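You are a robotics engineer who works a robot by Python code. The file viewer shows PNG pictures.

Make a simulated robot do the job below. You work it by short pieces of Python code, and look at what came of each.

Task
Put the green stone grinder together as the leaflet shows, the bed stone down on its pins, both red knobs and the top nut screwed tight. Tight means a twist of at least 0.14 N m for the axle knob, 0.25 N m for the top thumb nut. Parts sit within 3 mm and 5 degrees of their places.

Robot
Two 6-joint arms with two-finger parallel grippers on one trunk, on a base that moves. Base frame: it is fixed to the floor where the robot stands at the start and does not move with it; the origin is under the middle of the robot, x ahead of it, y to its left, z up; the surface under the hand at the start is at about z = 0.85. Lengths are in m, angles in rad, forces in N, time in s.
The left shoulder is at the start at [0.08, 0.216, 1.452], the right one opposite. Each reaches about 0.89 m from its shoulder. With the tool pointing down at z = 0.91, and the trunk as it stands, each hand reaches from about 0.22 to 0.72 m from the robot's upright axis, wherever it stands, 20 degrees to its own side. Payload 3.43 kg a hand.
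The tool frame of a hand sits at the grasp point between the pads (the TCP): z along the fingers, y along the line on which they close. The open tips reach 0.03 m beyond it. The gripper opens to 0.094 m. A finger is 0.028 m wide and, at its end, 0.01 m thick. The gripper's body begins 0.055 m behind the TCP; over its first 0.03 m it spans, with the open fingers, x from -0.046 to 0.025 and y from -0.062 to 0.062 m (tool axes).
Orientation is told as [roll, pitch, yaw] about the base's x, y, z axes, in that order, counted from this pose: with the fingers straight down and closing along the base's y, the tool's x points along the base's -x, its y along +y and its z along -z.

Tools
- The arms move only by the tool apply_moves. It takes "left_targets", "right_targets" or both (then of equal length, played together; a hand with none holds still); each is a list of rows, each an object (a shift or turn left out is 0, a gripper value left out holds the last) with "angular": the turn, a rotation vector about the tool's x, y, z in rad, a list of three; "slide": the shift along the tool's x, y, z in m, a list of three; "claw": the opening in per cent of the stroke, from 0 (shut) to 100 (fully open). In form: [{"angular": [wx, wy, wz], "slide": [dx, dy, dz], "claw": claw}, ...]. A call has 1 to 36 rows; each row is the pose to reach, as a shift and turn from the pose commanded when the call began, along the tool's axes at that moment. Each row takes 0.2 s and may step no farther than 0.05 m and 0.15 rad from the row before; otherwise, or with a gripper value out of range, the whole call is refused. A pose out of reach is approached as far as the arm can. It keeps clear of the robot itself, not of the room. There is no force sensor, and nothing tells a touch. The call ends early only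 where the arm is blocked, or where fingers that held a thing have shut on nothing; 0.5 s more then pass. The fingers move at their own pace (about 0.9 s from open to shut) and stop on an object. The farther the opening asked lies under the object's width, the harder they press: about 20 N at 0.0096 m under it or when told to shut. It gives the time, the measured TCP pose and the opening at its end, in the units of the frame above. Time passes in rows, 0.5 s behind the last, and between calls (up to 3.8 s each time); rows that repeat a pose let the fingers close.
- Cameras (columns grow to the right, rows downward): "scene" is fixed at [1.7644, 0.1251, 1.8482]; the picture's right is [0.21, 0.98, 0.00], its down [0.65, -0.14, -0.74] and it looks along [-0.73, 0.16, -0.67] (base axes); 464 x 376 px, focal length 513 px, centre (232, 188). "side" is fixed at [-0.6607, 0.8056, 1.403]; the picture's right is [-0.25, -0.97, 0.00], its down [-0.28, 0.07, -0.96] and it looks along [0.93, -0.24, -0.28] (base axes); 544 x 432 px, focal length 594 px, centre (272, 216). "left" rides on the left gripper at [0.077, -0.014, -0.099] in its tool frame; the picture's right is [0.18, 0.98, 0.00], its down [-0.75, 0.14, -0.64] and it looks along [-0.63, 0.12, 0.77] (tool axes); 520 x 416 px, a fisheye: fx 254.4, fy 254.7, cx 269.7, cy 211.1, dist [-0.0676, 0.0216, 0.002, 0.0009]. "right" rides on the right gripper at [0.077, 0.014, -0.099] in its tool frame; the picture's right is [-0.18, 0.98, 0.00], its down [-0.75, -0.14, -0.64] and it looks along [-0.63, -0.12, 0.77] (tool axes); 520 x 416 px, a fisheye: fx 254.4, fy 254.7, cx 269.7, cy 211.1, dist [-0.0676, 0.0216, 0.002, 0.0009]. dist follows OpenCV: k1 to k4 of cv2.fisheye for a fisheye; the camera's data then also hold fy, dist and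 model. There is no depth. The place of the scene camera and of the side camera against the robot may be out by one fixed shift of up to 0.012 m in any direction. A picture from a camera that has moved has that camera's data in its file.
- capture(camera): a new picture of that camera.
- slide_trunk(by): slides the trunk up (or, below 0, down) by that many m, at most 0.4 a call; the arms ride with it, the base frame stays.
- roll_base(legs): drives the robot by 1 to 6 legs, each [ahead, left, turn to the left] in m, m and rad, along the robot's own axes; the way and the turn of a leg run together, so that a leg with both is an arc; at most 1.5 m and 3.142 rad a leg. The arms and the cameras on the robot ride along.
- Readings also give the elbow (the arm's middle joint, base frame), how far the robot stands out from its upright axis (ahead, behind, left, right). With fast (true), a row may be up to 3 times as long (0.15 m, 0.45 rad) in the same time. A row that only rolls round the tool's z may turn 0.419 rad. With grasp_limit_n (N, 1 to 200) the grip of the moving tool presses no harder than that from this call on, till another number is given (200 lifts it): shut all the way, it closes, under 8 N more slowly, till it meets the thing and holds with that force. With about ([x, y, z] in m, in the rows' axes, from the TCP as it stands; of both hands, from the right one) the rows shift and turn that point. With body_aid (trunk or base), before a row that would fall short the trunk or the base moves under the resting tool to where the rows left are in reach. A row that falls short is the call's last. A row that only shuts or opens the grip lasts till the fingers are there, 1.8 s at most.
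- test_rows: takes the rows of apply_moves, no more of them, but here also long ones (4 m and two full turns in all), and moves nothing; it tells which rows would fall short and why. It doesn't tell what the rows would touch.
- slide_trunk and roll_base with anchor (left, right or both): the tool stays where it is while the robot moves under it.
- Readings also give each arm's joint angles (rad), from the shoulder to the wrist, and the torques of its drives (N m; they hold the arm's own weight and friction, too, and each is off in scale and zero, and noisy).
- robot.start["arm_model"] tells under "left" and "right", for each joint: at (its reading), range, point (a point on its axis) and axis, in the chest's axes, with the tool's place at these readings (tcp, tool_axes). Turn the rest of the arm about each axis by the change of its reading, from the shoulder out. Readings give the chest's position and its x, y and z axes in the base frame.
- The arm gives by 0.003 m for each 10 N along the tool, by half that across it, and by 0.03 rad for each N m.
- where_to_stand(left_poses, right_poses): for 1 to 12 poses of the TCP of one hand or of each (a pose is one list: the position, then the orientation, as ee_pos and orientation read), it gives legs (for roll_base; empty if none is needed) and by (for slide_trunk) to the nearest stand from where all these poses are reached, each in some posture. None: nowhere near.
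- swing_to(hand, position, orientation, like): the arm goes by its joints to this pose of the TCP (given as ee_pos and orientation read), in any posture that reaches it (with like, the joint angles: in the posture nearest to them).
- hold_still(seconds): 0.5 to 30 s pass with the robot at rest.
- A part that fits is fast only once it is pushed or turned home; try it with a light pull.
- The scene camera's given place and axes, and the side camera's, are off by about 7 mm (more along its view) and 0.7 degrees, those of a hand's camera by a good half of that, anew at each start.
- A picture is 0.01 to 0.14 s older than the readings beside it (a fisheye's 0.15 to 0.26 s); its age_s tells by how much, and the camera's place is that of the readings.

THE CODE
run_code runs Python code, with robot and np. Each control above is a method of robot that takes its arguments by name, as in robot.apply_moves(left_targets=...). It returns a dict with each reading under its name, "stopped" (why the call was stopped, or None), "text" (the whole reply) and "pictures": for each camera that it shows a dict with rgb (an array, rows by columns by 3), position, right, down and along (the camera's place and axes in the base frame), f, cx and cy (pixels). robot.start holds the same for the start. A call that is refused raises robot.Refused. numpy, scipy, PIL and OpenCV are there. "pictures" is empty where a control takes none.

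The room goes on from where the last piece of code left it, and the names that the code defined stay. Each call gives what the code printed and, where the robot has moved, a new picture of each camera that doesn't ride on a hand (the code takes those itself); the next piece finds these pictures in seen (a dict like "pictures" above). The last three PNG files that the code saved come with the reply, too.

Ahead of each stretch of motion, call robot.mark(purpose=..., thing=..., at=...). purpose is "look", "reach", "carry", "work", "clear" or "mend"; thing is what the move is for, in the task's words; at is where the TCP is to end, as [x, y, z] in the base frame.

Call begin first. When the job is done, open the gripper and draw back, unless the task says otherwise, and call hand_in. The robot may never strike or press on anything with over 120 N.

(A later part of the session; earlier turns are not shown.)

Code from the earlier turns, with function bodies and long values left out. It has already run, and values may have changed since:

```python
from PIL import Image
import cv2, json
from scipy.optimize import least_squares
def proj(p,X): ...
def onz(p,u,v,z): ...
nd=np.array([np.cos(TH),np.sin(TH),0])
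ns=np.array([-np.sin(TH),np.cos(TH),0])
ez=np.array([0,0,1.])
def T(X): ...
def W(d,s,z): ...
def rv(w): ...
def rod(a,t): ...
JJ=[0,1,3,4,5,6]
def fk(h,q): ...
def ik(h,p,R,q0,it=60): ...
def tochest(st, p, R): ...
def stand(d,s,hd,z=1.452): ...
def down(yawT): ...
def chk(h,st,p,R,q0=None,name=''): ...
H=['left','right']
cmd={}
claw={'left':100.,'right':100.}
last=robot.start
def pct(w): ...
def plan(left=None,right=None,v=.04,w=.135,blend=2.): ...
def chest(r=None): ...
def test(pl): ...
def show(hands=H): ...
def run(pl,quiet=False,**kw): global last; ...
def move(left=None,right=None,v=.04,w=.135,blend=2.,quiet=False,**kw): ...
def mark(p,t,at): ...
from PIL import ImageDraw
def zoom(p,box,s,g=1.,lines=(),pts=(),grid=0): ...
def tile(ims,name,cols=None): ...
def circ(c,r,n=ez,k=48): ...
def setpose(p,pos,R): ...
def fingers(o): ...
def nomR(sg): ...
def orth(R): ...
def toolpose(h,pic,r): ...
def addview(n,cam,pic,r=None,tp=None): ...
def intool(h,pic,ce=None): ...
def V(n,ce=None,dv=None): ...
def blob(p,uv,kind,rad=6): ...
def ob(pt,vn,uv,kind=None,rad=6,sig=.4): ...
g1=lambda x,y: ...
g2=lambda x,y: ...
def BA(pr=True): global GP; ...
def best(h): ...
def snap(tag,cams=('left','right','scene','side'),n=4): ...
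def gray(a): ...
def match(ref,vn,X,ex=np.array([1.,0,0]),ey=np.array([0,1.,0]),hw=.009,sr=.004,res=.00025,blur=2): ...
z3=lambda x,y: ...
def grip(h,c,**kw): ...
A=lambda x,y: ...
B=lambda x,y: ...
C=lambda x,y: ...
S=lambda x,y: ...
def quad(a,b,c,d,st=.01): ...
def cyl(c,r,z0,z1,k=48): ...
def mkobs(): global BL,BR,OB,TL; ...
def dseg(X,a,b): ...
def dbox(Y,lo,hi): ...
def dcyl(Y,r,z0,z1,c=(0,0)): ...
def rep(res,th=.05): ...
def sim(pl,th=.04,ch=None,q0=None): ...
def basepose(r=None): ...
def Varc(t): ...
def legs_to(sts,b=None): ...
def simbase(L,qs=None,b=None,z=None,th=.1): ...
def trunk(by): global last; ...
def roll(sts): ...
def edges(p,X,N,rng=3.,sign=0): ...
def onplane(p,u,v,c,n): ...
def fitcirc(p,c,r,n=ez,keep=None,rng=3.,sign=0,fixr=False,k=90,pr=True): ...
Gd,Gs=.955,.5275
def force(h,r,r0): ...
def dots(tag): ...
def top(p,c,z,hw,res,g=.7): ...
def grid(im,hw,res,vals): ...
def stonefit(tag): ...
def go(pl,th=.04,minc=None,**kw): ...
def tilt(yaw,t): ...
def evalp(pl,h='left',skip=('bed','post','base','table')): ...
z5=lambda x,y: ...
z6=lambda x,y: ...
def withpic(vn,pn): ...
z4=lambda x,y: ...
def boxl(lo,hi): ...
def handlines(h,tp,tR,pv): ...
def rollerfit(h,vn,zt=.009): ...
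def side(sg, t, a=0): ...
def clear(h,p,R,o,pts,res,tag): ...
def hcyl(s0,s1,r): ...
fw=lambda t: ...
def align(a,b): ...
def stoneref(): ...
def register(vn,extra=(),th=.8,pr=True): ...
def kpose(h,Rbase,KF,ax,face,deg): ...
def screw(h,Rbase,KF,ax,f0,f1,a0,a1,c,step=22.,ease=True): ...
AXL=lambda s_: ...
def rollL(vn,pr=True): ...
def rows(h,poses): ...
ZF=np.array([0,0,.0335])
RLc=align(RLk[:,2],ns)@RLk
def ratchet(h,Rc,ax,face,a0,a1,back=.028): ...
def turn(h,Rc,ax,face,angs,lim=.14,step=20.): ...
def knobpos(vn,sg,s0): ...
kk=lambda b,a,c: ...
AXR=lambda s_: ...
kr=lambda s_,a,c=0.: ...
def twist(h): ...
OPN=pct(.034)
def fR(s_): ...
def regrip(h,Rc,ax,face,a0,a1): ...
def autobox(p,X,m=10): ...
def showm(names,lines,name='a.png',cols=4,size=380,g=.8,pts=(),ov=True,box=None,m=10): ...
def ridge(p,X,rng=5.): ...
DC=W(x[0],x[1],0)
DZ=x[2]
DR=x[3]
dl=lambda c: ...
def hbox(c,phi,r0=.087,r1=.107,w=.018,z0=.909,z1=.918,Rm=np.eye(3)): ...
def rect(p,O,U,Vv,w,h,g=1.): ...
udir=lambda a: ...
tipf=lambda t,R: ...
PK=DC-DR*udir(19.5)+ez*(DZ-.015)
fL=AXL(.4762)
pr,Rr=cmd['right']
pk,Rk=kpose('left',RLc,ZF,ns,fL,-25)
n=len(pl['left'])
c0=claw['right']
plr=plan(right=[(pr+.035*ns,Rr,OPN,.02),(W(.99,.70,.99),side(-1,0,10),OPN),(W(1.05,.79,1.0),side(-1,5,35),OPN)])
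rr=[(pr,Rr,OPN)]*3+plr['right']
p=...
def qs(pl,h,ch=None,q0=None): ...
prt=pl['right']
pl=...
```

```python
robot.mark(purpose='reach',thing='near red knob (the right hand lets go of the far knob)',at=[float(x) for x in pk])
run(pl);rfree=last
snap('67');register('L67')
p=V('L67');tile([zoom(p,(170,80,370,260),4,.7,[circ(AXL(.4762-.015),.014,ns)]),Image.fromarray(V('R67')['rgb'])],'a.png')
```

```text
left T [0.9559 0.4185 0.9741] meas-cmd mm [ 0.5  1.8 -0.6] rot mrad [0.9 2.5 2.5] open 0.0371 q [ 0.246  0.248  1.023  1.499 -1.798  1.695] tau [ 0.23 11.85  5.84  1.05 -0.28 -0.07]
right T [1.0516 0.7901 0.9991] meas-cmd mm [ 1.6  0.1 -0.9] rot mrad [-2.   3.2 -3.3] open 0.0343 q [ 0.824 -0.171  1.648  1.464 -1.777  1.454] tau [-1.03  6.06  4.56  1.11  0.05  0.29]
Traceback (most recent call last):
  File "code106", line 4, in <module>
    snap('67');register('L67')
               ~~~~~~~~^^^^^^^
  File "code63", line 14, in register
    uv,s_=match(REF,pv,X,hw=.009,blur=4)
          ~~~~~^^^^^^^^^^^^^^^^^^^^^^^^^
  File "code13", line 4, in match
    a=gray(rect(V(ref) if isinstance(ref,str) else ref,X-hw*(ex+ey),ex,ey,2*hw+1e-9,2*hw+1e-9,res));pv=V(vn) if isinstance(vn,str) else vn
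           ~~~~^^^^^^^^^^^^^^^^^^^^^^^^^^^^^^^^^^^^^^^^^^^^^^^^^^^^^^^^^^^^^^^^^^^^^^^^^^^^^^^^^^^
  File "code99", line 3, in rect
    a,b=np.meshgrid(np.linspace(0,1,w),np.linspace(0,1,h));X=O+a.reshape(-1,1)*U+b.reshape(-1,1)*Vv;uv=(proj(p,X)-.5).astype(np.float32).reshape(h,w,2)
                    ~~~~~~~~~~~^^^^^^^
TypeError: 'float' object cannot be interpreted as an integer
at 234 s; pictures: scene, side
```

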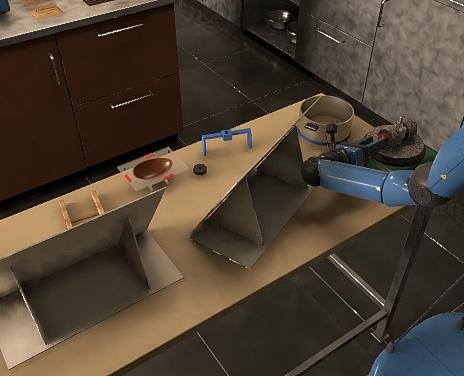

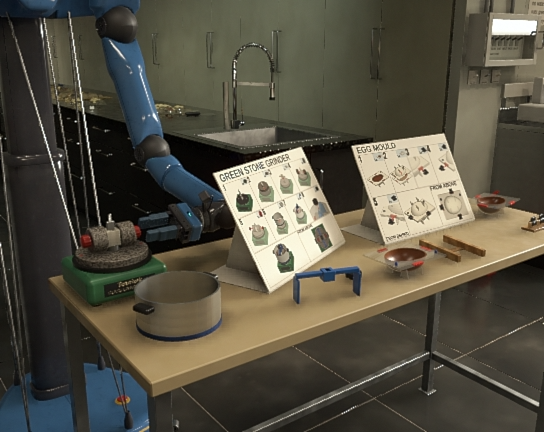

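```python
def rect(p,o,ex,ey,w,h,res):
    xs=(np.arange(int(w/res))+.5)*res; ys=(np.arange(int(h/res))+.5)*res
    G=o+xs[None,:,None]*ex+ys[:,None,None]*ey
    uv=proj(p,G.reshape(-1,3)).reshape(len(ys),len(xs),2).astype(np.float32)-.5
    return cv2.remap(p['rgb'],uv[...,0],uv[...,1],cv2.INTER_CUBIC)
register('L67')
p=V('L67');tile([zoom(p,(170,80,370,260),4,.7,[circ(AXL(.4762-.013),.014,ns)]),Image.fromarray(V('R67')['rgb'])],'a.png')
```

```text
L67 19 pts, d [ 0.27 -1.67  0.64] [-0.28  0.14  0.83] res 0.07 TCP [0.956  0.4171 0.975 ]
at 234 s; pictures: a.png
```

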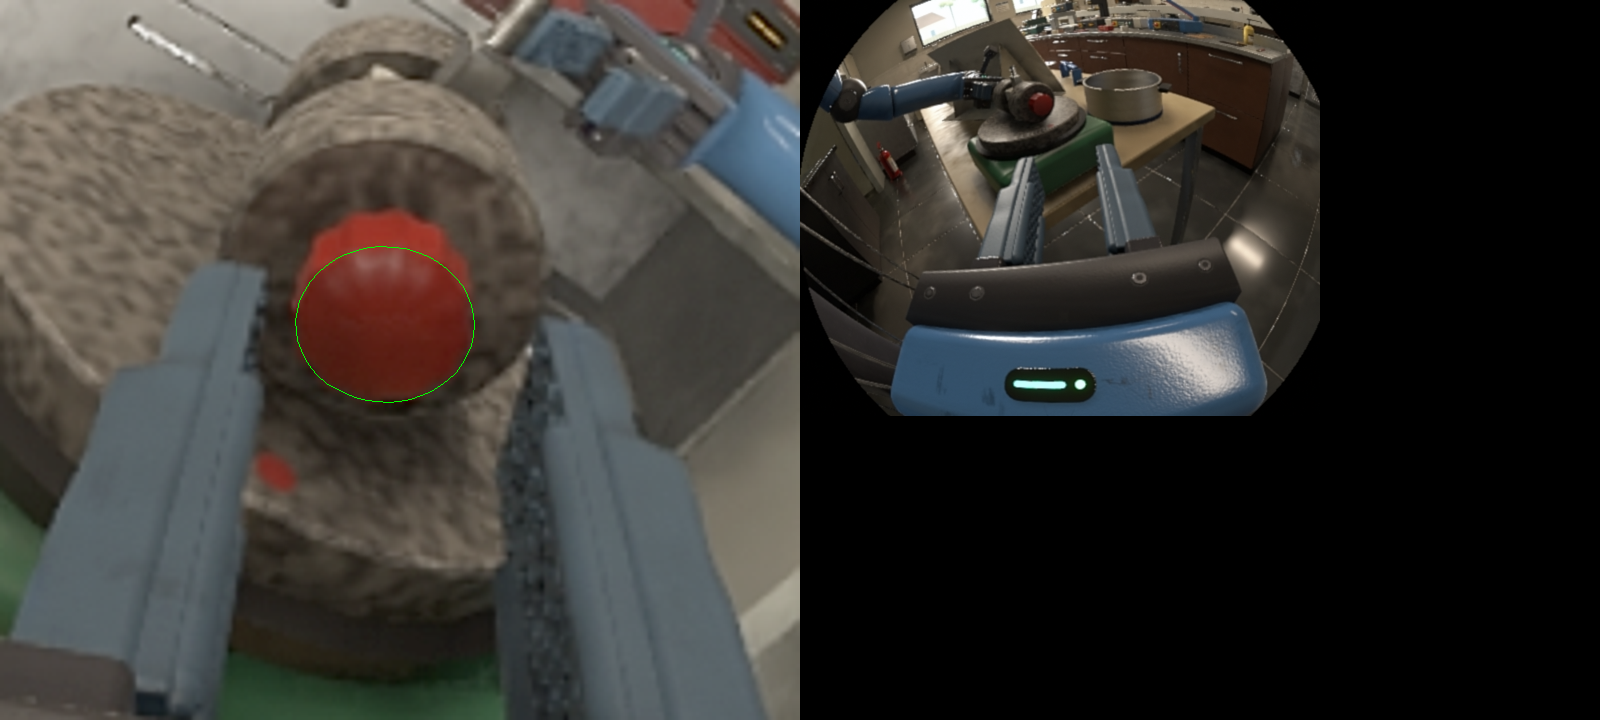

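```python
pl=plan(left=[(pk-.003*ns,Rk,None,.012),(pk,Rk,None,.004)],blend=1.)
run(pl,True);rfree=last;print(twist('left'))
grip('left',0,grasp_limit_n=200);print(twist('left'),force('left',last,rfree))
robot.mark(purpose='work',thing='near red knob',at=[float(x) for x in pk])
aL=turn('left',RLc,ns,fL,[-25,-12,0,10],lim=.26,step=5)
```

```text
0.015
left T [0.9554 0.4427 0.9739] meas-cmd mm [ 0.1  2.  -0.8] rot mrad [-1.2  1.5  1.1] open 0.0268 q [ 0.192  0.23   1.047  1.515 -1.745  1.705] tau [-0.09 12.54  6.29  1.39 -0.43  0.  ]
-0.015 [ 0.1699  0.09   -1.6888]
left at -12 twist 0.27 open 0.0268 F [ 0.3148  0.4068 -1.2815] lag mrad 9.3
at 237 s; pictures: scene, side
```

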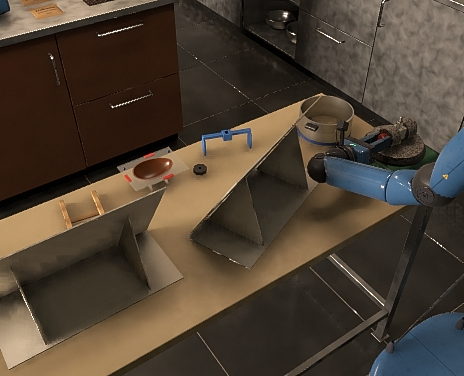

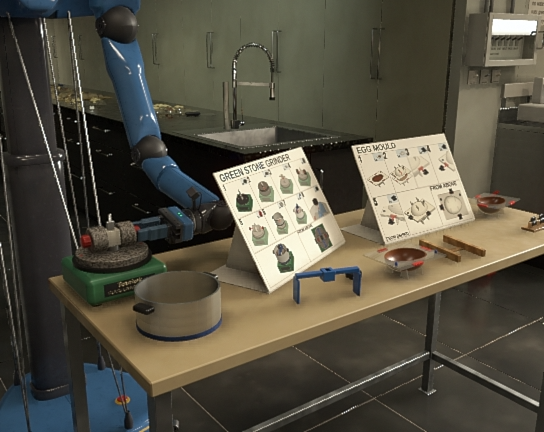

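```python
def here(st,p,R):
    pc,Rc=tochest(st,p,R);cp,cR=chest();return cR@pc+cp,cR@Rc
def testat(st,poses,h='left'):
    ps=[(*here(st,p,R),40.) for _,p,R in poses];return robot.test_rows(**{h+'_targets':rows(h,ps)})['text']
PS=[('pre',PK+ez*.08,down(-70.5)),('pick',PK,down(-70.5)),('lift',PK+ez*.1,down(-70.5)),('over',W(.79,.5275,1.07),tipf(12,down(-90))),('place',W(.871,.5275,.992),down(-90)),('mid',W(.66,.33,1.0),down(-88)),
      ('br',W(.612,.164,.925),down(-88)),('brabove',W(Gd,Gs,1.085),down(0)),('nut',W(.661,.037,.882),down(0))]
for s3 in [(.225,.25,-27),(.23,.25,-15),(.225,.28,-18),(.22,.28,-18)]:
    st=stand(*s3,1.505);print(s3,testat(st,PS));q=None
    for nm,p,R in PS:
        if nm in('pick','brabove','nut'):q=chk('left',st,p,R,q,nm)
```

```text
(0.225, 0.25, -27) left hand would fall short: row 1, 2, 3, 4, 5, 6, 7, 8, 9 (row 1: joint 5 at its end (1 is at the shoulder); short by 0.312 m and 2.339 rad; another posture of the arm reaches the last pose; with body_aid the robot looks for a place from which the rows are in reach)
pick       left [ 0.71 -0.33  1.91 -0.   -1.59 -1.46] err 0.0000 mar 0.42 elbow [0.31 0.39 1.15] wrist [0.62 0.46 1.12]
brabove    left [ 0.68  0.68  1.14 -0.   -1.82 -0.21] err 0.0000 mar 0.19 elbow [0.65 0.46 1.25] wrist [0.95 0.53 1.29]
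nut        left [-0.47  0.31  1.1   0.   -1.42  0.94] err 0.0000 mar 0.59 elbow [0.48 0.29 1.17] wrist [0.66 0.04 1.09]
(0.23, 0.25, -15) left hand would fall short: row 1, 2, 3, 4, 5, 6, 7, 8, 9 (row 1: joint 5 at its end (1 is at the shoulder); short by 0.232 m and 2.426 rad; another posture of the arm reaches the last pose; with body_aid the robot looks for a place from which the rows are in reach)
pick       left [ 0.35 -0.26  1.86  0.   -1.6  -1.32] err 0.0000 mar 0.41 elbow [0.31 0.43 1.15] wrist [0.62 0.46 1.12]
brabove    left [ 0.41  0.77  0.97  0.   -1.74 -0.15] err 0.0000 mar 0.26 elbow [0.64 0.48 1.27] wrist [0.95 0.53 1.29]
nut        left [-0.67  0.48  0.84  0.   -1.32  0.93] err 0.0000 mar 0.69 elbow [0.48 0.28 1.2 ] wrist [0.66 0.04 1.09]
(0.225, 0.28, -18) left hand would fall short: row 1, 2, 3, 4, 5, 6, 7, 8, 9 (row 1: joint 5 at its end (1 is at the shoulder); short by 0.225 m and 2.391 rad; another posture of the arm reaches the last pose; with body_aid the robot looks for a place from which the rows are in reach)
pick       left [ 0.32 -0.27  1.87  0.   -1.6  -1.23] err 0.0000 mar 0.41 elbow [0.31 0.46 1.15] wrist [0.62 0.46 1.12]
brabove    left [ 0.43  0.74  1.02  0.   -1.77 -0.11] err 0.0000 mar 0.24 elbow [0.64 0.49 1.26] wrist [0.95 0.53 1.29]
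nut        left [-0.65  0.56  0.71  0.   -1.27  0.96] err 0.0000 mar 0.67 elbow [0.49 0.28 1.22] wrist [0.66 0.04 1.09]
(0.22, 0.28, -18) left hand would fall short: row 1, 2, 3, 4, 5, 6, 7, 8, 9 (row 1: joint 5 at its end (1 is at the shoulder); short by 0.224 m and 2.391 rad; another posture of the arm reaches the last pose; with body_aid the robot looks for a place from which the rows are in reach)
pick       left [ 0.32 -0.26  1.86  0.   -1.6  -1.23] err 0.0000 mar 0.41 elbow [0.31 0.46 1.15] wrist [0.62 0.46 1.12]
brabove    left [ 0.43  0.76  0.99  0.   -1.75 -0.11] err 0.0000 mar 0.25 elbow [0.64 0.49 1.27] wrist [0.95 0.53 1.29]
nut        left [-0.64  0.57  0.68  0.   -1.25  0.96] err 0.0000 mar 0.65 elbow [0.49 0.27 1.22] wrist [0.66 0.04 1.09]
at 237 s; pictures: scene, side
```

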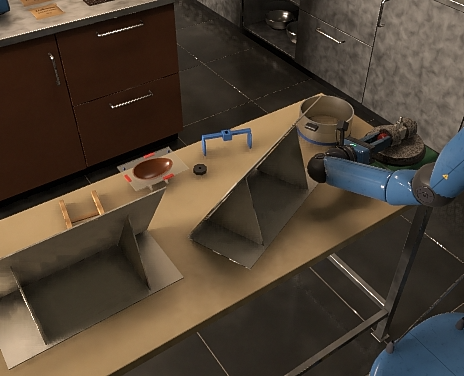

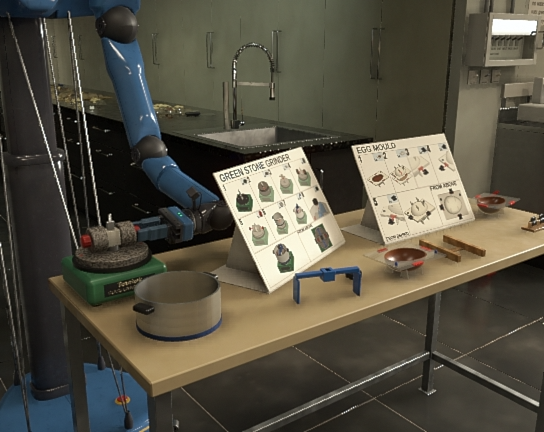

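```python
def testat(st,poses,h='left',pre=()):
    ps=list(pre)+[(*here(st,p,R),40.) for _,p,R in poses];return robot.test_rows(**{h+'_targets':rows(h,ps)})['text']
PS=[('pre',PK+ez*.08,down(109.5)),('pick',PK,down(109.5)),('lift',PK+ez*.1,down(109.5)),('over',W(.79,.5275,1.07),tipf(12,down(90))),('place',W(.871,.5275,.992),down(90)),('mid',W(.66,.33,1.0),down(91)),
      ('br',W(.612,.164,.925),down(92)),('mid2',W(.65,.40,1.0),down(50)),('brabove',W(Gd,Gs,1.085),down(0)),('mid3',W(.66,.36,1.0),down(0)),('nut',W(.661,.037,.882),down(0))]
pre=[(W(.975,.39,.98),side(1,5,5),40.),(W(1.055,.31,.975),side(1,40,18),40.)]
for s3 in [(.225,.25,-27),(.23,.25,-15),(.23,.26,-18),(.22,.26,-18)]:
    st=stand(*s3,1.505);print(s3,testat(st,PS,pre=pre));q=None
    for nm,p,R in PS:
        if nm in('pick','br','brabove','nut'):q=chk('left',st,p,R,q,nm)
```

```text
(0.225, 0.25, -27) left hand would fall short: row 3, 4, 5 (row 3: the arm would meet the robot's body; short by 0.086 m and 0.419 rad; another posture of the arm reaches the last pose; with body_aid the robot looks for a place from which the rows are in reach)
pick       left [ 0.71 -0.33  1.91 -0.   -1.59  1.68] err 0.0000 mar 0.42 elbow [0.31 0.39 1.15] wrist [0.62 0.46 1.12]
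br         left [-0.37 -0.09  1.74  0.   -1.65  2.44] err 0.0000 mar 0.35 elbow [0.4  0.4  1.14] wrist [0.61 0.16 1.13]
brabove    left [ 0.68  0.68  1.14 -0.   -1.82 -0.21] err 0.0000 mar 0.19 elbow [0.65 0.46 1.25] wrist [0.95 0.53 1.29]
nut        left [-0.47  0.31  1.1   0.   -1.42  0.94] err 0.0000 mar 0.59 elbow [0.48 0.29 1.17] wrist [0.66 0.04 1.09]
(0.23, 0.25, -15) every row is in reach
pick       left [ 0.35 -0.26  1.86  0.   -1.6   1.82] err 0.0000 mar 0.41 elbow [0.31 0.43 1.15] wrist [0.62 0.46 1.12]
br         left [-0.57  0.04  1.6   0.   -1.64  2.44] err 0.0000 mar 0.37 elbow [0.4  0.4  1.14] wrist [0.61 0.16 1.13]
brabove    left [ 0.41  0.77  0.97  0.   -1.74 -0.15] err 0.0000 mar 0.26 elbow [0.64 0.48 1.27] wrist [0.95 0.53 1.29]
nut        left [-0.67  0.48  0.84  0.   -1.32  0.93] err 0.0000 mar 0.69 elbow [0.48 0.28 1.2 ] wrist [0.66 0.04 1.09]
(0.23, 0.26, -18) every row is in reach
pick       left [ 0.4  -0.28  1.88  0.   -1.6   1.83] err 0.0000 mar 0.41 elbow [0.31 0.43 1.15] wrist [0.62 0.46 1.12]
br         left [-0.54  0.03  1.62  0.   -1.64  2.46] err 0.0000 mar 0.36 elbow [0.4  0.41 1.14] wrist [0.61 0.16 1.13]
brabove    left [ 0.46  0.74  1.04  0.   -1.78 -0.15] err 0.0000 mar 0.23 elbow [0.64 0.48 1.26] wrist [0.95 0.53 1.29]
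nut        left [-0.64  0.47  0.86  0.   -1.33  0.95] err 0.0000 mar 0.68 elbow [0.49 0.28 1.2 ] wrist [0.66 0.04 1.09]
(0.22, 0.26, -18) every row is in reach
pick       left [ 0.39 -0.26  1.86  0.   -1.6   1.83] err 0.0000 mar 0.41 elbow [0.31 0.44 1.15] wrist [0.62 0.46 1.12]
br         left [-0.52  0.04  1.6   0.   -1.64  2.44] err 0.0000 mar 0.37 elbow [0.4  0.4  1.14] wrist [0.61 0.16 1.13]
brabove    left [ 0.46  0.77  0.97  0.   -1.74 -0.15] err 0.0000 mar 0.26 elbow [0.64 0.48 1.27] wrist [0.95 0.53 1.29]
nut        left [-0.62  0.49  0.82  0.   -1.31  0.93] err 0.0000 mar 0.69 elbow [0.48 0.28 1.2 ] wrist [0.66 0.04 1.09]
at 237 s; pictures: scene, side
```

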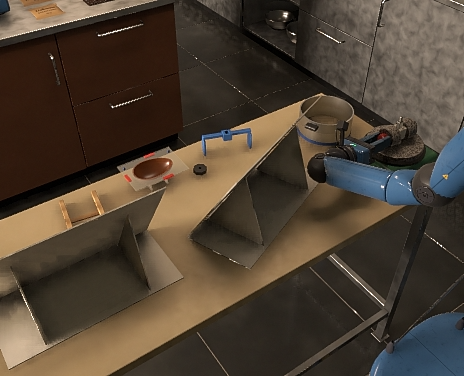

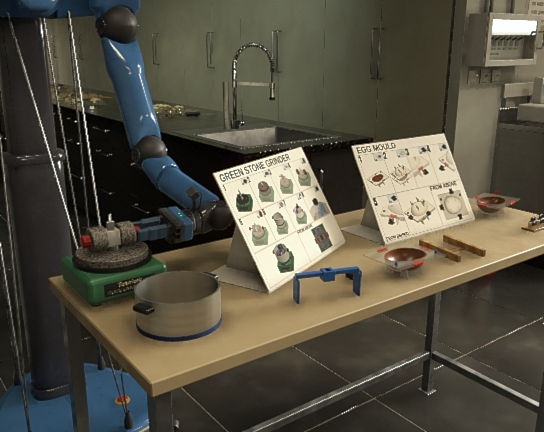

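```python
SF=stand(.23,.26,-16,1.504)
pt_,Rt_=here(SF,PK+ez*.10,down(109.5));print(T(pt_))
pc_,Rc_=cmd['left'];claw['left']=OPN
pl=plan(left=[(pc_-.032*ns,Rc_,OPN,.02),(W(.98,.385,.98),side(1,8,5),OPN),(W(1.05,.31,.972),side(1,42,22),OPN),(pt_,Rt_,OPN)]);claw['left']=0.
pl['left']=[(pc_,Rc_,OPN)]*2+pl['left'];ok=go(pl,.04)
qe=sim(pl,0)['left']
PATH=[stand(1.50,.74,-158),stand(.80,1.18,-98),stand(.06,.70,-45),SF]
simbase(legs_to(PATH),{'left':qe,'right':last['right_joint angles']},z=1.504)
```

```text
[1.1174 0.2287 0.9554]
sim left 19 rows, end q [ 0.34 -0.25  2.17  0.   -1.92  1.85] worst margin 0.09 row 17 err 0.0000 dq 0.15
clearances: [(('left', 'finger', 'knobL'), (0.002, 0)), (('left', 'finger', 'rollerL'), (0.006, 1)), (('left', 'finger', 'bed'), (0.011, 0)), (('left', 'finger', 'hub'), (0.017, 2)), (('left', 'finger', 'base'), (0.026, 2)), (('left', 'wrist', 'gusset'), (0.038, 2))]
every row is in reach
sim left 19 rows, end q [ 0.34 -0.25  2.17  0.   -1.92  1.85] worst margin 0.09 row 17 err 0.0000 dq 0.15
clearances: []
legs [[-0.097, -0.198, 0.39], [0.088, -0.861, 1.047], [0.228, -0.885, 0.925], [0.374, -0.296, 0.506]] axis-table 0.285
clearances: [(('left', 'finger', 'drum'), (0.055, 3.71))]
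at 237 s; pictures: scene, side
```

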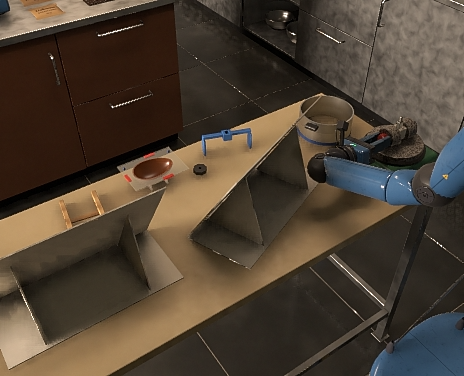

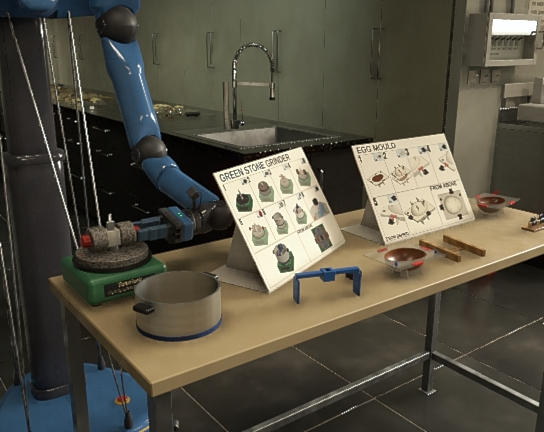

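```python
robot.mark(purpose='clear',thing='near red knob',at=[float(x) for x in pt_])
run(pl)
robot.mark(purpose='reach',thing='drum',at=[float(x) for x in PK])
trunk(.058)
snap('68')
tile([Image.fromarray(V('L68')['rgb']),zoom(V('R68'),(140,40,300,170),3.2,.7)],'a.png')
```

```text
left T [1.1183 0.23   0.9564] meas-cmd mm [0.9 1.2 1. ] rot mrad [-0.2 -1.2  3.7] open 0.0339 q [ 0.337 -0.248  2.171 -0.002 -1.925  1.857] tau [-0.43  4.31  5.94 -0.01 -0.05  0.04]
trunk None 1.4467 1.5037 [-0.836, 0.004]
left T [1.1171 0.2301 1.0133] meas-cmd mm [-0.3  1.4 -0.1] rot mrad [ 2.5 -1.7  3.7] open 0.0339 q [ 0.335 -0.248  2.171  0.    -1.923  1.859] tau [-0.05  4.33  6.49  0.05 -0.05  0.01]
right T [1.0517 0.7907 1.056 ] meas-cmd mm [ 1.7  0.7 -2. ] rot mrad [-3.7  4.3 -0.4] open 0.0343 q [ 0.822 -0.169  1.644  1.464 -1.777  1.454] tau [-1.16  5.4   5.13  1.13  0.05  0.33]
at 243 s; pictures: scene, side, a.png
```

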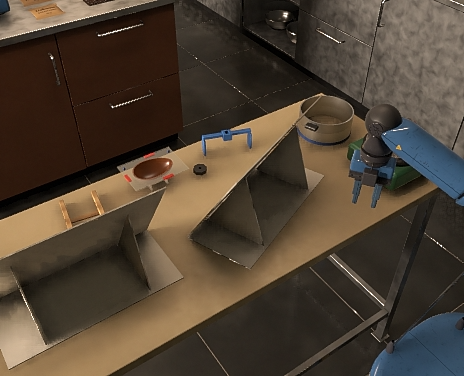

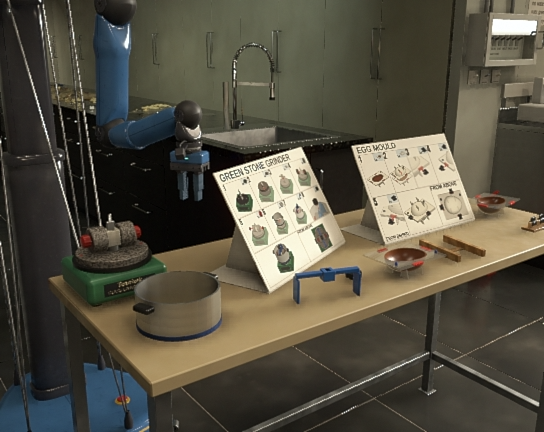

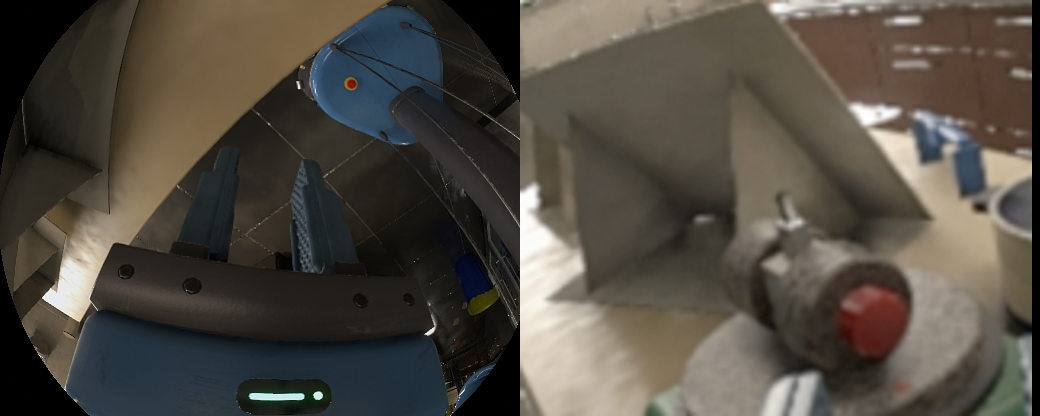

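```python
SF=stand(.23,.25,-16,1.504)
PATH=[stand(1.50,.74,-158),stand(.80,1.18,-98),stand(.045,.69,-48),SF]
simbase(legs_to(PATH))
roll(PATH);show()
snap('69')
tile([Image.fromarray(V('L69')['rgb']),Image.fromarray(V('R69')['rgb'])],'a.png')
showm(['L69','R69'],dl(DC)+hbox(DC,109.5),'b.png',cols=2,size=700)
```

```text
legs [[-0.097, -0.198, 0.39], [0.088, -0.861, 1.047], [0.256, -0.893, 0.873], [0.395, -0.279, 0.559]] axis-table 0.285
clearances: [(('left', 'finger', 'drum'), (0.056, 3.83))]
roll None [0.2091 0.2471 0.    ] -16.94119453926748 0.0339 0.0343
left T [0.6074 0.4405 1.0153] meas-cmd mm [0. 0. 0.] rot mrad [0. 0. 0.] open 0.0339 q [ 0.335 -0.248  2.171  0.    -1.925  1.857] tau [ 0.14  3.45  6.43  0.1   0.1  -0.03]
right T [ 0.5098 -0.1143  1.0587] meas-cmd mm [0. 0. 0.] rot mrad [0. 0. 0.] open 0.0343 q [ 0.822 -0.169  1.648  1.466 -1.777  1.456] tau [-0.61  5.99  4.95  1.12  0.1   0.3 ]
at 257 s; pictures: scene, side, a.png, b.png
```

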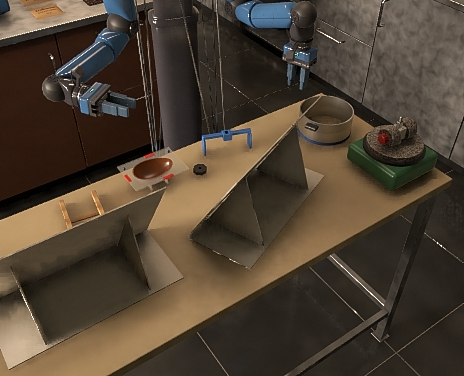

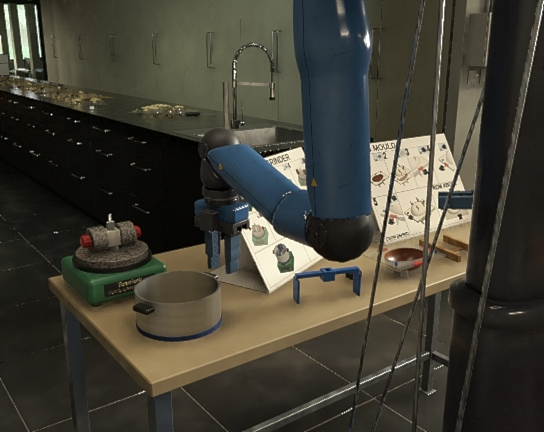

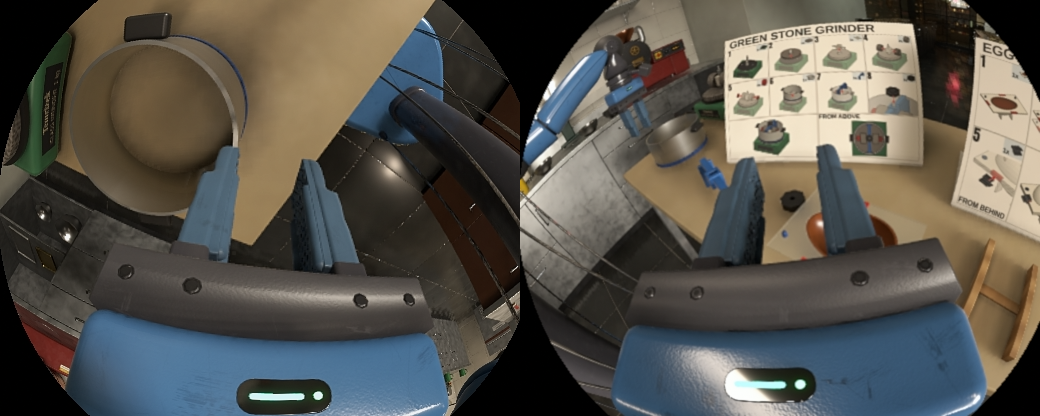

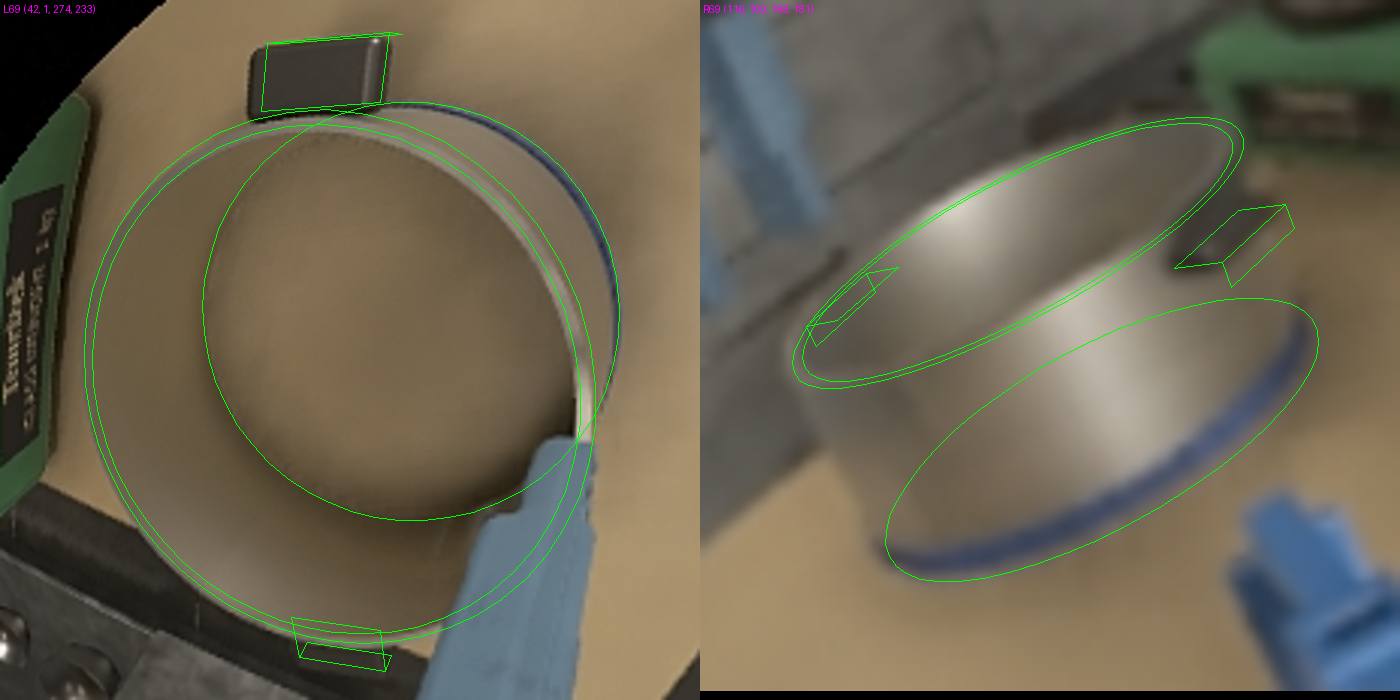

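```python
for h in H: cmd[h]=best(h)
b=basepose();ST=(b[0],b[1],b[2],chest()[0][2]);q=None
for nm,p,R in [('pick',PK,down(109.5)),('brplace',W(Gd,Gs,1.02),down(0)),('nutplace',W(Gd,Gs,1.04),down(0)),('nut',W(.661,.037,.882),down(0))]: q=chk('left',ST,p,R,q,nm)
p=V('L69')
def arc(c,r,a0,a1,k=30,Rm=np.eye(3),z=0.): return np.array([c+Rm@(r*udir(a)+z*ez) for a in np.linspace(a0,a1,k)])
zoom(p,(50,0,280,230),4.5,.8,pts=[DC+ez*DZ+DR*udir(a) for a in (0,90,180,270,30)]).save('a.png')
```

```text
pick       left [ 0.41 -0.21  1.82  0.   -1.61  1.8 ] err 0.0000 mar 0.40 elbow [0.31 0.43 1.14] wrist [0.62 0.46 1.12]
brplace    left [ 0.45  0.89  0.54  0.   -1.43 -0.16] err 0.0000 mar 0.50 elbow [0.65 0.48 1.31] wrist [0.95 0.53 1.23]
nutplace   left [ 0.45  0.86  0.66  0.   -1.52 -0.16] err 0.0000 mar 0.48 elbow [0.64 0.48 1.3 ] wrist [0.95 0.53 1.25]
nut        left [-0.6   0.49  0.82  0.   -1.31  0.9 ] err 0.0000 mar 0.69 elbow [0.48 0.27 1.2 ] wrist [0.66 0.04 1.09]
at 257 s; pictures: a.png
```

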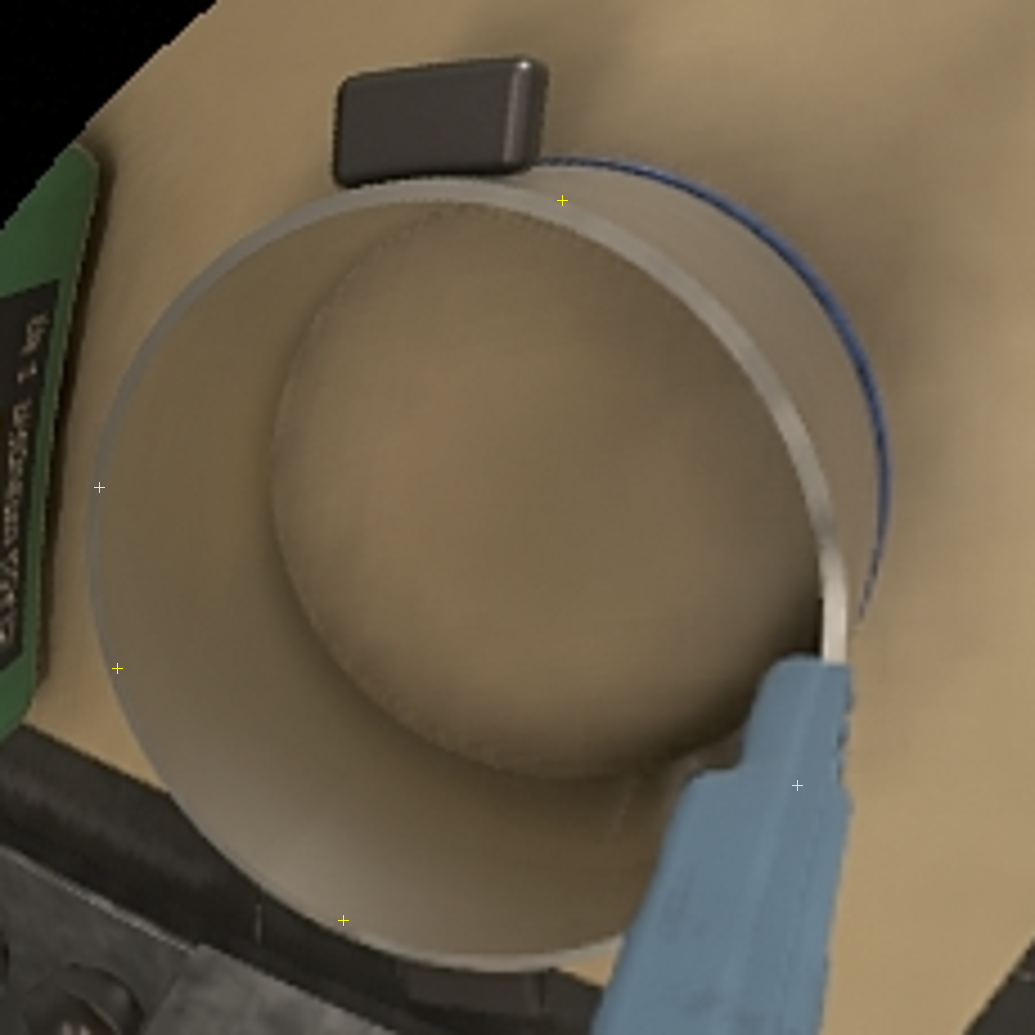

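```python
def chan(p,kind):
    a=p['rgb'].astype(float)+4
    g={'br':a[...,2]/a[...,0]*150,'lum':a.mean(2)}[kind];q=dict(p);q['rgb']=np.repeat(np.clip(g,0,400)[...,None],3,2);return q
def fitdrum(p,c,Rm,parts,prior,rng=(4,2,1.5),free=None,pr=True):
    """c: centre of the rim plane; parts=(kind,r,z,a0,a1)"""
    x=np.zeros(6);P={'br':chan(p,'br'),'lum':p}
    model=lambda x,r,z,a0,a1:arc(c+x[:3],r+x[5],a0,a1,int(abs(a1-a0)/3)+2,rv(Rm@(x[3]*nd+x[4]*ns))@Rm,z)
    for rg in rng:
        O=[]
        for kind,r,z,a0,a1 in parts:
            X=model(x,r,z,a0,a1);N=model(x,r+1,z,a0,a1)-X
            if kind=='ridge': uv,st=ridge(P['br'],X,rg)
            elif kind=='lridge': uv,st=ridge(p,X,rg)
            else: uv,st=edges(P[kind[:-1]],X,N,rg,{'+':1,'-':-1,'0':0}[kind[-1]])
            tg=np.gradient(proj(p,X),axis=0);n=np.c_[-tg[:,1],tg[:,0]];n/=np.linalg.norm(n,axis=1)[:,None];O.append((uv,n))
        res=lambda x:[((proj(p,model(x,*pt[1:]))-uv)*n).sum(1) for pt,(uv,n) in zip(parts,O)]
        s=least_squares(lambda x:np.r_[np.concatenate(res(x))/.3,x/prior],x,loss='soft_l1',x_scale=1e-3);x=s.x
    if pr: print('shift mm',np.round(T(x[:3])*1e3,2),'tilt mrad',np.round(x[3:5]*1e3,1),'dr %.2f'%(x[5]*1e3),'res',[round(float(np.median(np.abs(r))),2) for r in res(x)],'centre',T(c+x[:3]))
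    return c+x[:3],rv(Rm@(x[3]*nd+x[4]*ns))@Rm,O
p=V('L69')
for parts in ([('ridge',DR,0,-150,20),('lum-',DR+.0017,0,55,110)],[('ridge',DR,0,-150,20),('lum-',DR+.0017,0,55,110),('lum+',DR+.0017,-.078,-135,-85)]):
    for prior in ([1,1,1e-6,1e-6,1e-6,1],[1,1,1,1,1,1e-6]):
        c,Rm,O=fitdrum(p,DC+ez*DZ,np.eye(3),parts,np.array(prior))
c,Rm,O=fitdrum(p,DC+ez*DZ,np.eye(3),parts,np.array([1,1,1,1e-6,1e-6,1e-6]))
# rim width
for kind,r in (('br+',DR-.002),('br-',DR+.002)):
    X=arc(c,r,-150,-90);uv,st=edges(chan(p,'br'),X,(X-c)/r,2.5,1 if kind[-1]=='+' else -1);print(kind,np.median([np.linalg.norm(onz(p,*q,c[2])-c) for q in uv]))
zoom(p,(50,0,280,230),4.5,.8,[circ(c,DR-.0017),circ(c,DR+.0017),circ(c-.078*ez,DR+.0017),circ(c-.078*ez,DR-.0017)]+hbox(c-ez*DZ,109.5,.086,.106,.018,.909,.919)).save('a.png')
```

```text
shift mm [0.72 3.02 0.  ] tilt mrad [0. 0.] dr 0.09 res [0.18, 0.1] centre [0.7043 0.4918 0.9278]
shift mm [0.72 2.74 0.45] tilt mrad [0.6 7.1] dr -0.00 res [0.13, 0.1] centre [0.7043 0.4915 0.9282]
shift mm [0.6  2.94 0.  ] tilt mrad [-0.  0.] dr 0.18 res [0.26, 0.1, 1.33] centre [0.7042 0.4917 0.9278]
shift mm [0.09 2.31 1.88] tilt mrad [-12.1  14.9] dr -0.00 res [0.12, 0.28, 0.2] centre [0.7037 0.4911 0.9297]
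shift mm [0.42 2.66 0.45] tilt mrad [-0.  0.] dr -0.00 res [0.26, 0.09, 1.25] centre [0.704  0.4915 0.9282]
br+ 0.08283304646091671
br- 0.08694876378923641
at 257 s; pictures: a.png
```

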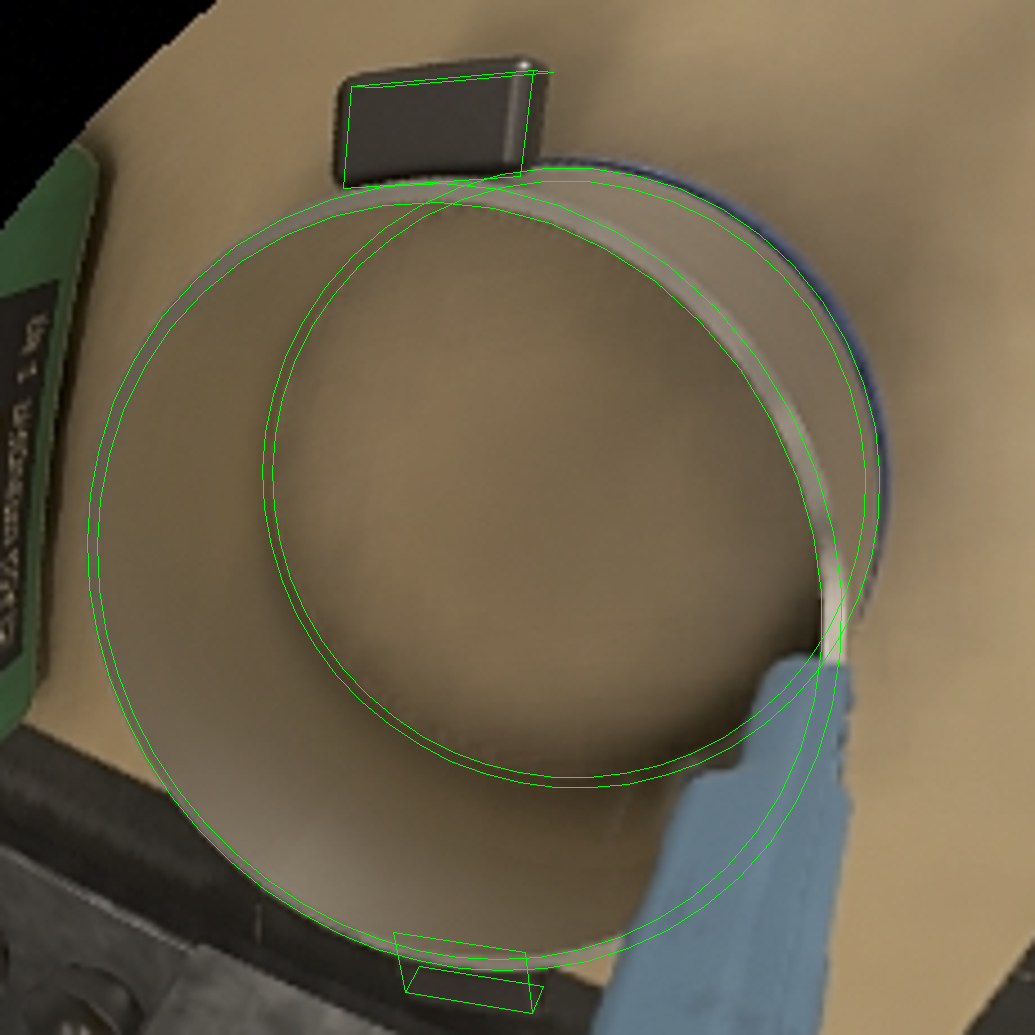

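```python
DC=W(.7042,.4917,0);DZ=.928;DR=.0844
PK=DC-(DR-.0004)*udir(19.4)+ez*(DZ-.021);RK=down(109.4)
pl=plan(left=[(PK+ez*.06,RK,None,.03),(PK+ez*.004,RK,None,.025),(PK,RK,None,.005)])
if go(pl,.02):
    robot.mark(purpose='reach',thing='drum',at=[float(x) for x in PK])
    run(pl);rfree=last;snap('70',('left',))
    p=V('L70');Image.fromarray(p['rgb']).save('b.png')
    zoom(p,(0,0,400,300),3,.8,[circ(DC+ez*DZ,DR-.002),circ(DC+ez*DZ,DR+.002),circ(DC+ez*.8495,DR-.002)]+hbox(DC,109.4,.086,.108,.018,.909,.919)).save('a.png')
```

```text
sim left 7 rows, end q [ 0.42 -0.21  1.8  -0.   -1.59  1.79] worst margin 0.1 row 0 err 0.0000 dq 0.09
clearances: [(('left', 'finger', 'drum'), (0.013, 3))]
every row is in reach
left T [0.625  0.4647 0.9057] meas-cmd mm [ 0.   0.9 -1.3] rot mrad [ 2.5  1.9 -3.9] open 0.0339 q [ 0.421 -0.213  1.803  0.    -1.59   1.78 ] tau [ 0.08  4.92  6.3   0.05  0.11 -0.01]
at 259 s; pictures: scene, side, b.png, a.png
```

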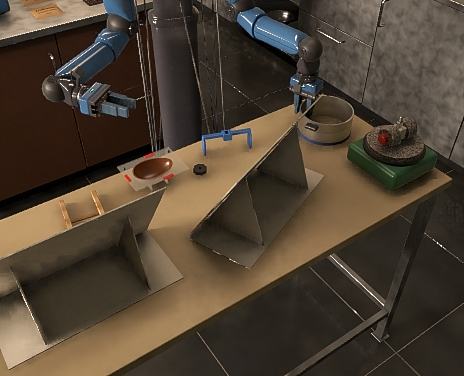

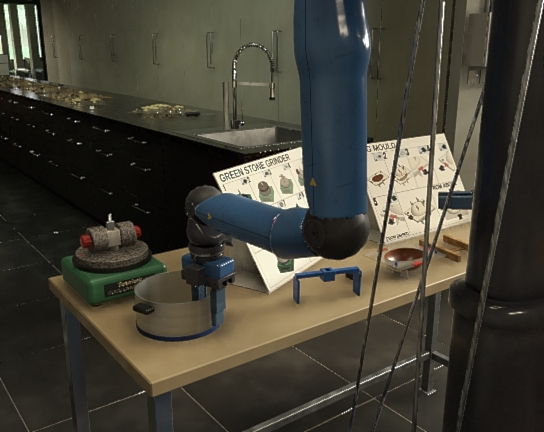

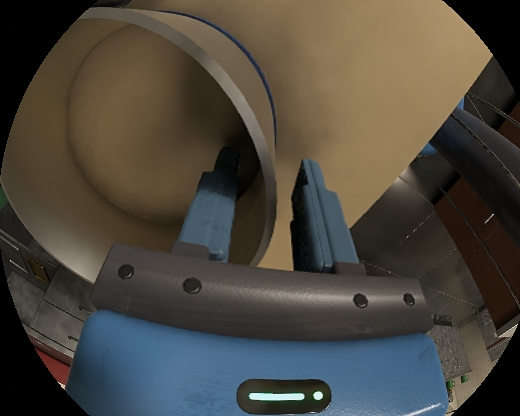

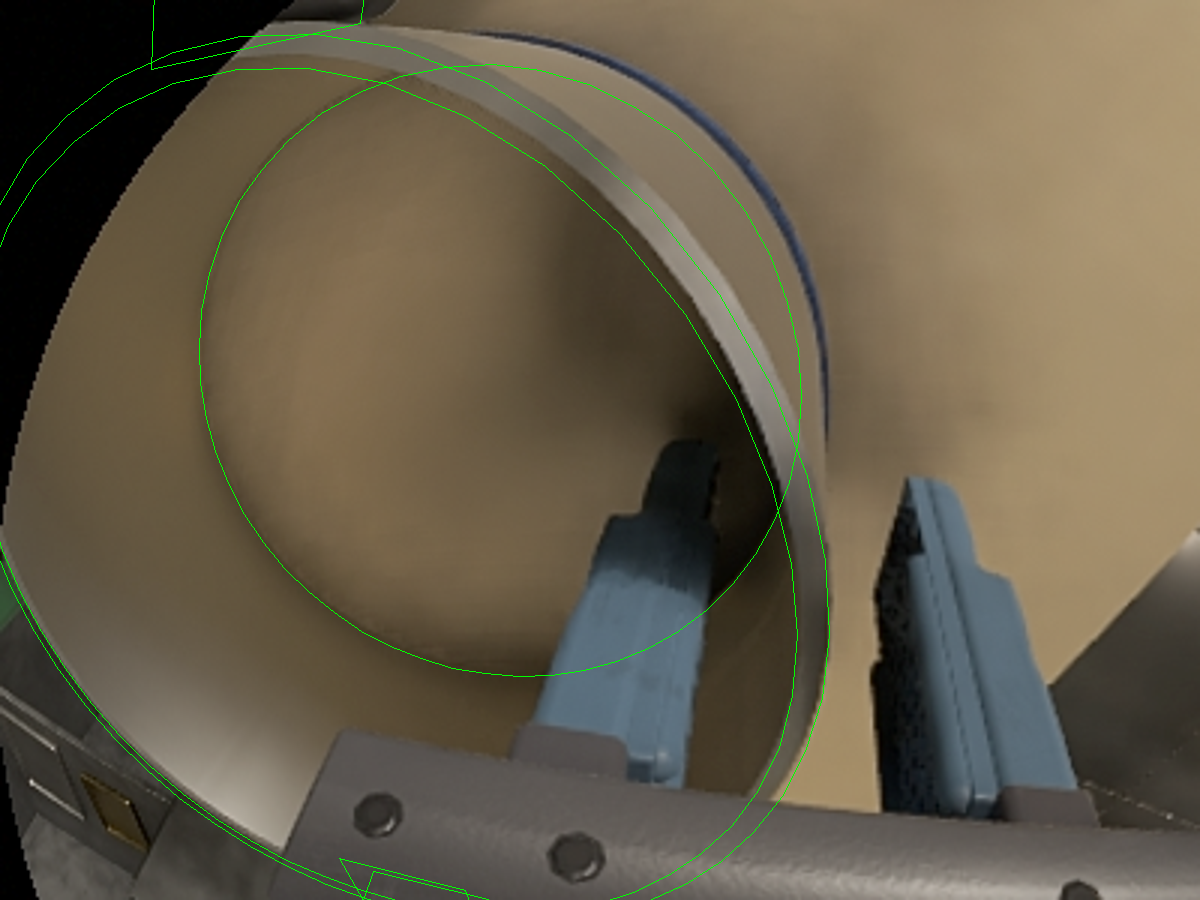

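```python
snap('70',('left',));p=V('L70')
DP=[('br+',DR-.002,0,-150,-66),('br-',DR+.002,0,-112,-84),('lum+',DR+.002,0,-165,-140),('lum-',DR+.002,0,35,85)]
for prior in ([1,1,1,1e-6,1e-6,1e-6],[1,1,1e-6,1e-6,1e-6,1],[1,1,1,1,1,1e-6]):
    c,Rm,O=fitdrum(p,DC+ez*DZ-.0015*ns,np.eye(3),DP,np.array(prior),rng=(3,2,1.5))
c,Rm,O=fitdrum(p,DC+ez*DZ-.0015*ns,np.eye(3),DP,np.array([1,1,1,1e-6,1e-6,1e-6]),rng=(3,2,1.5))
im=zoom(p,(0,0,400,300),3,.8,[circ(c,DR-.002,k=120),circ(c,DR+.002,k=120),circ(c*[1,1,0]+ez*.8495,DR-.002),circ(c*[1,1,0]+ez*.8495,DR+.003)]);d=ImageDraw.Draw(im)
for uv,n in O:
    for u in uv*3: d.ellipse([u[0]-2,u[1]-2,u[0]+2,u[1]+2],fill=(255,0,0))
im.save('a.png')
```

```text
shift mm [ 0.71  0.12 -1.8 ] tilt mrad [-0.  0.] dr 0.00 res [0.22, 0.9, 0.15, 0.1] centre [0.7049 0.4903 0.9262]
shift mm [-0.31 -2.24 -0.  ] tilt mrad [-0.  0.] dr -2.10 res [0.22, 0.73, 0.18, 0.1] centre [0.7039 0.488  0.928 ]
shift mm [ 0.67  0.09 -1.75] tilt mrad [-4.3 -3.5] dr 0.00 res [0.29, 0.88, 0.18, 0.17] centre [0.7049 0.4903 0.9262]
shift mm [ 0.71  0.12 -1.8 ] tilt mrad [-0.  0.] dr 0.00 res [0.22, 0.9, 0.15, 0.1] centre [0.7049 0.4903 0.9262]
at 259 s; pictures: a.png
```

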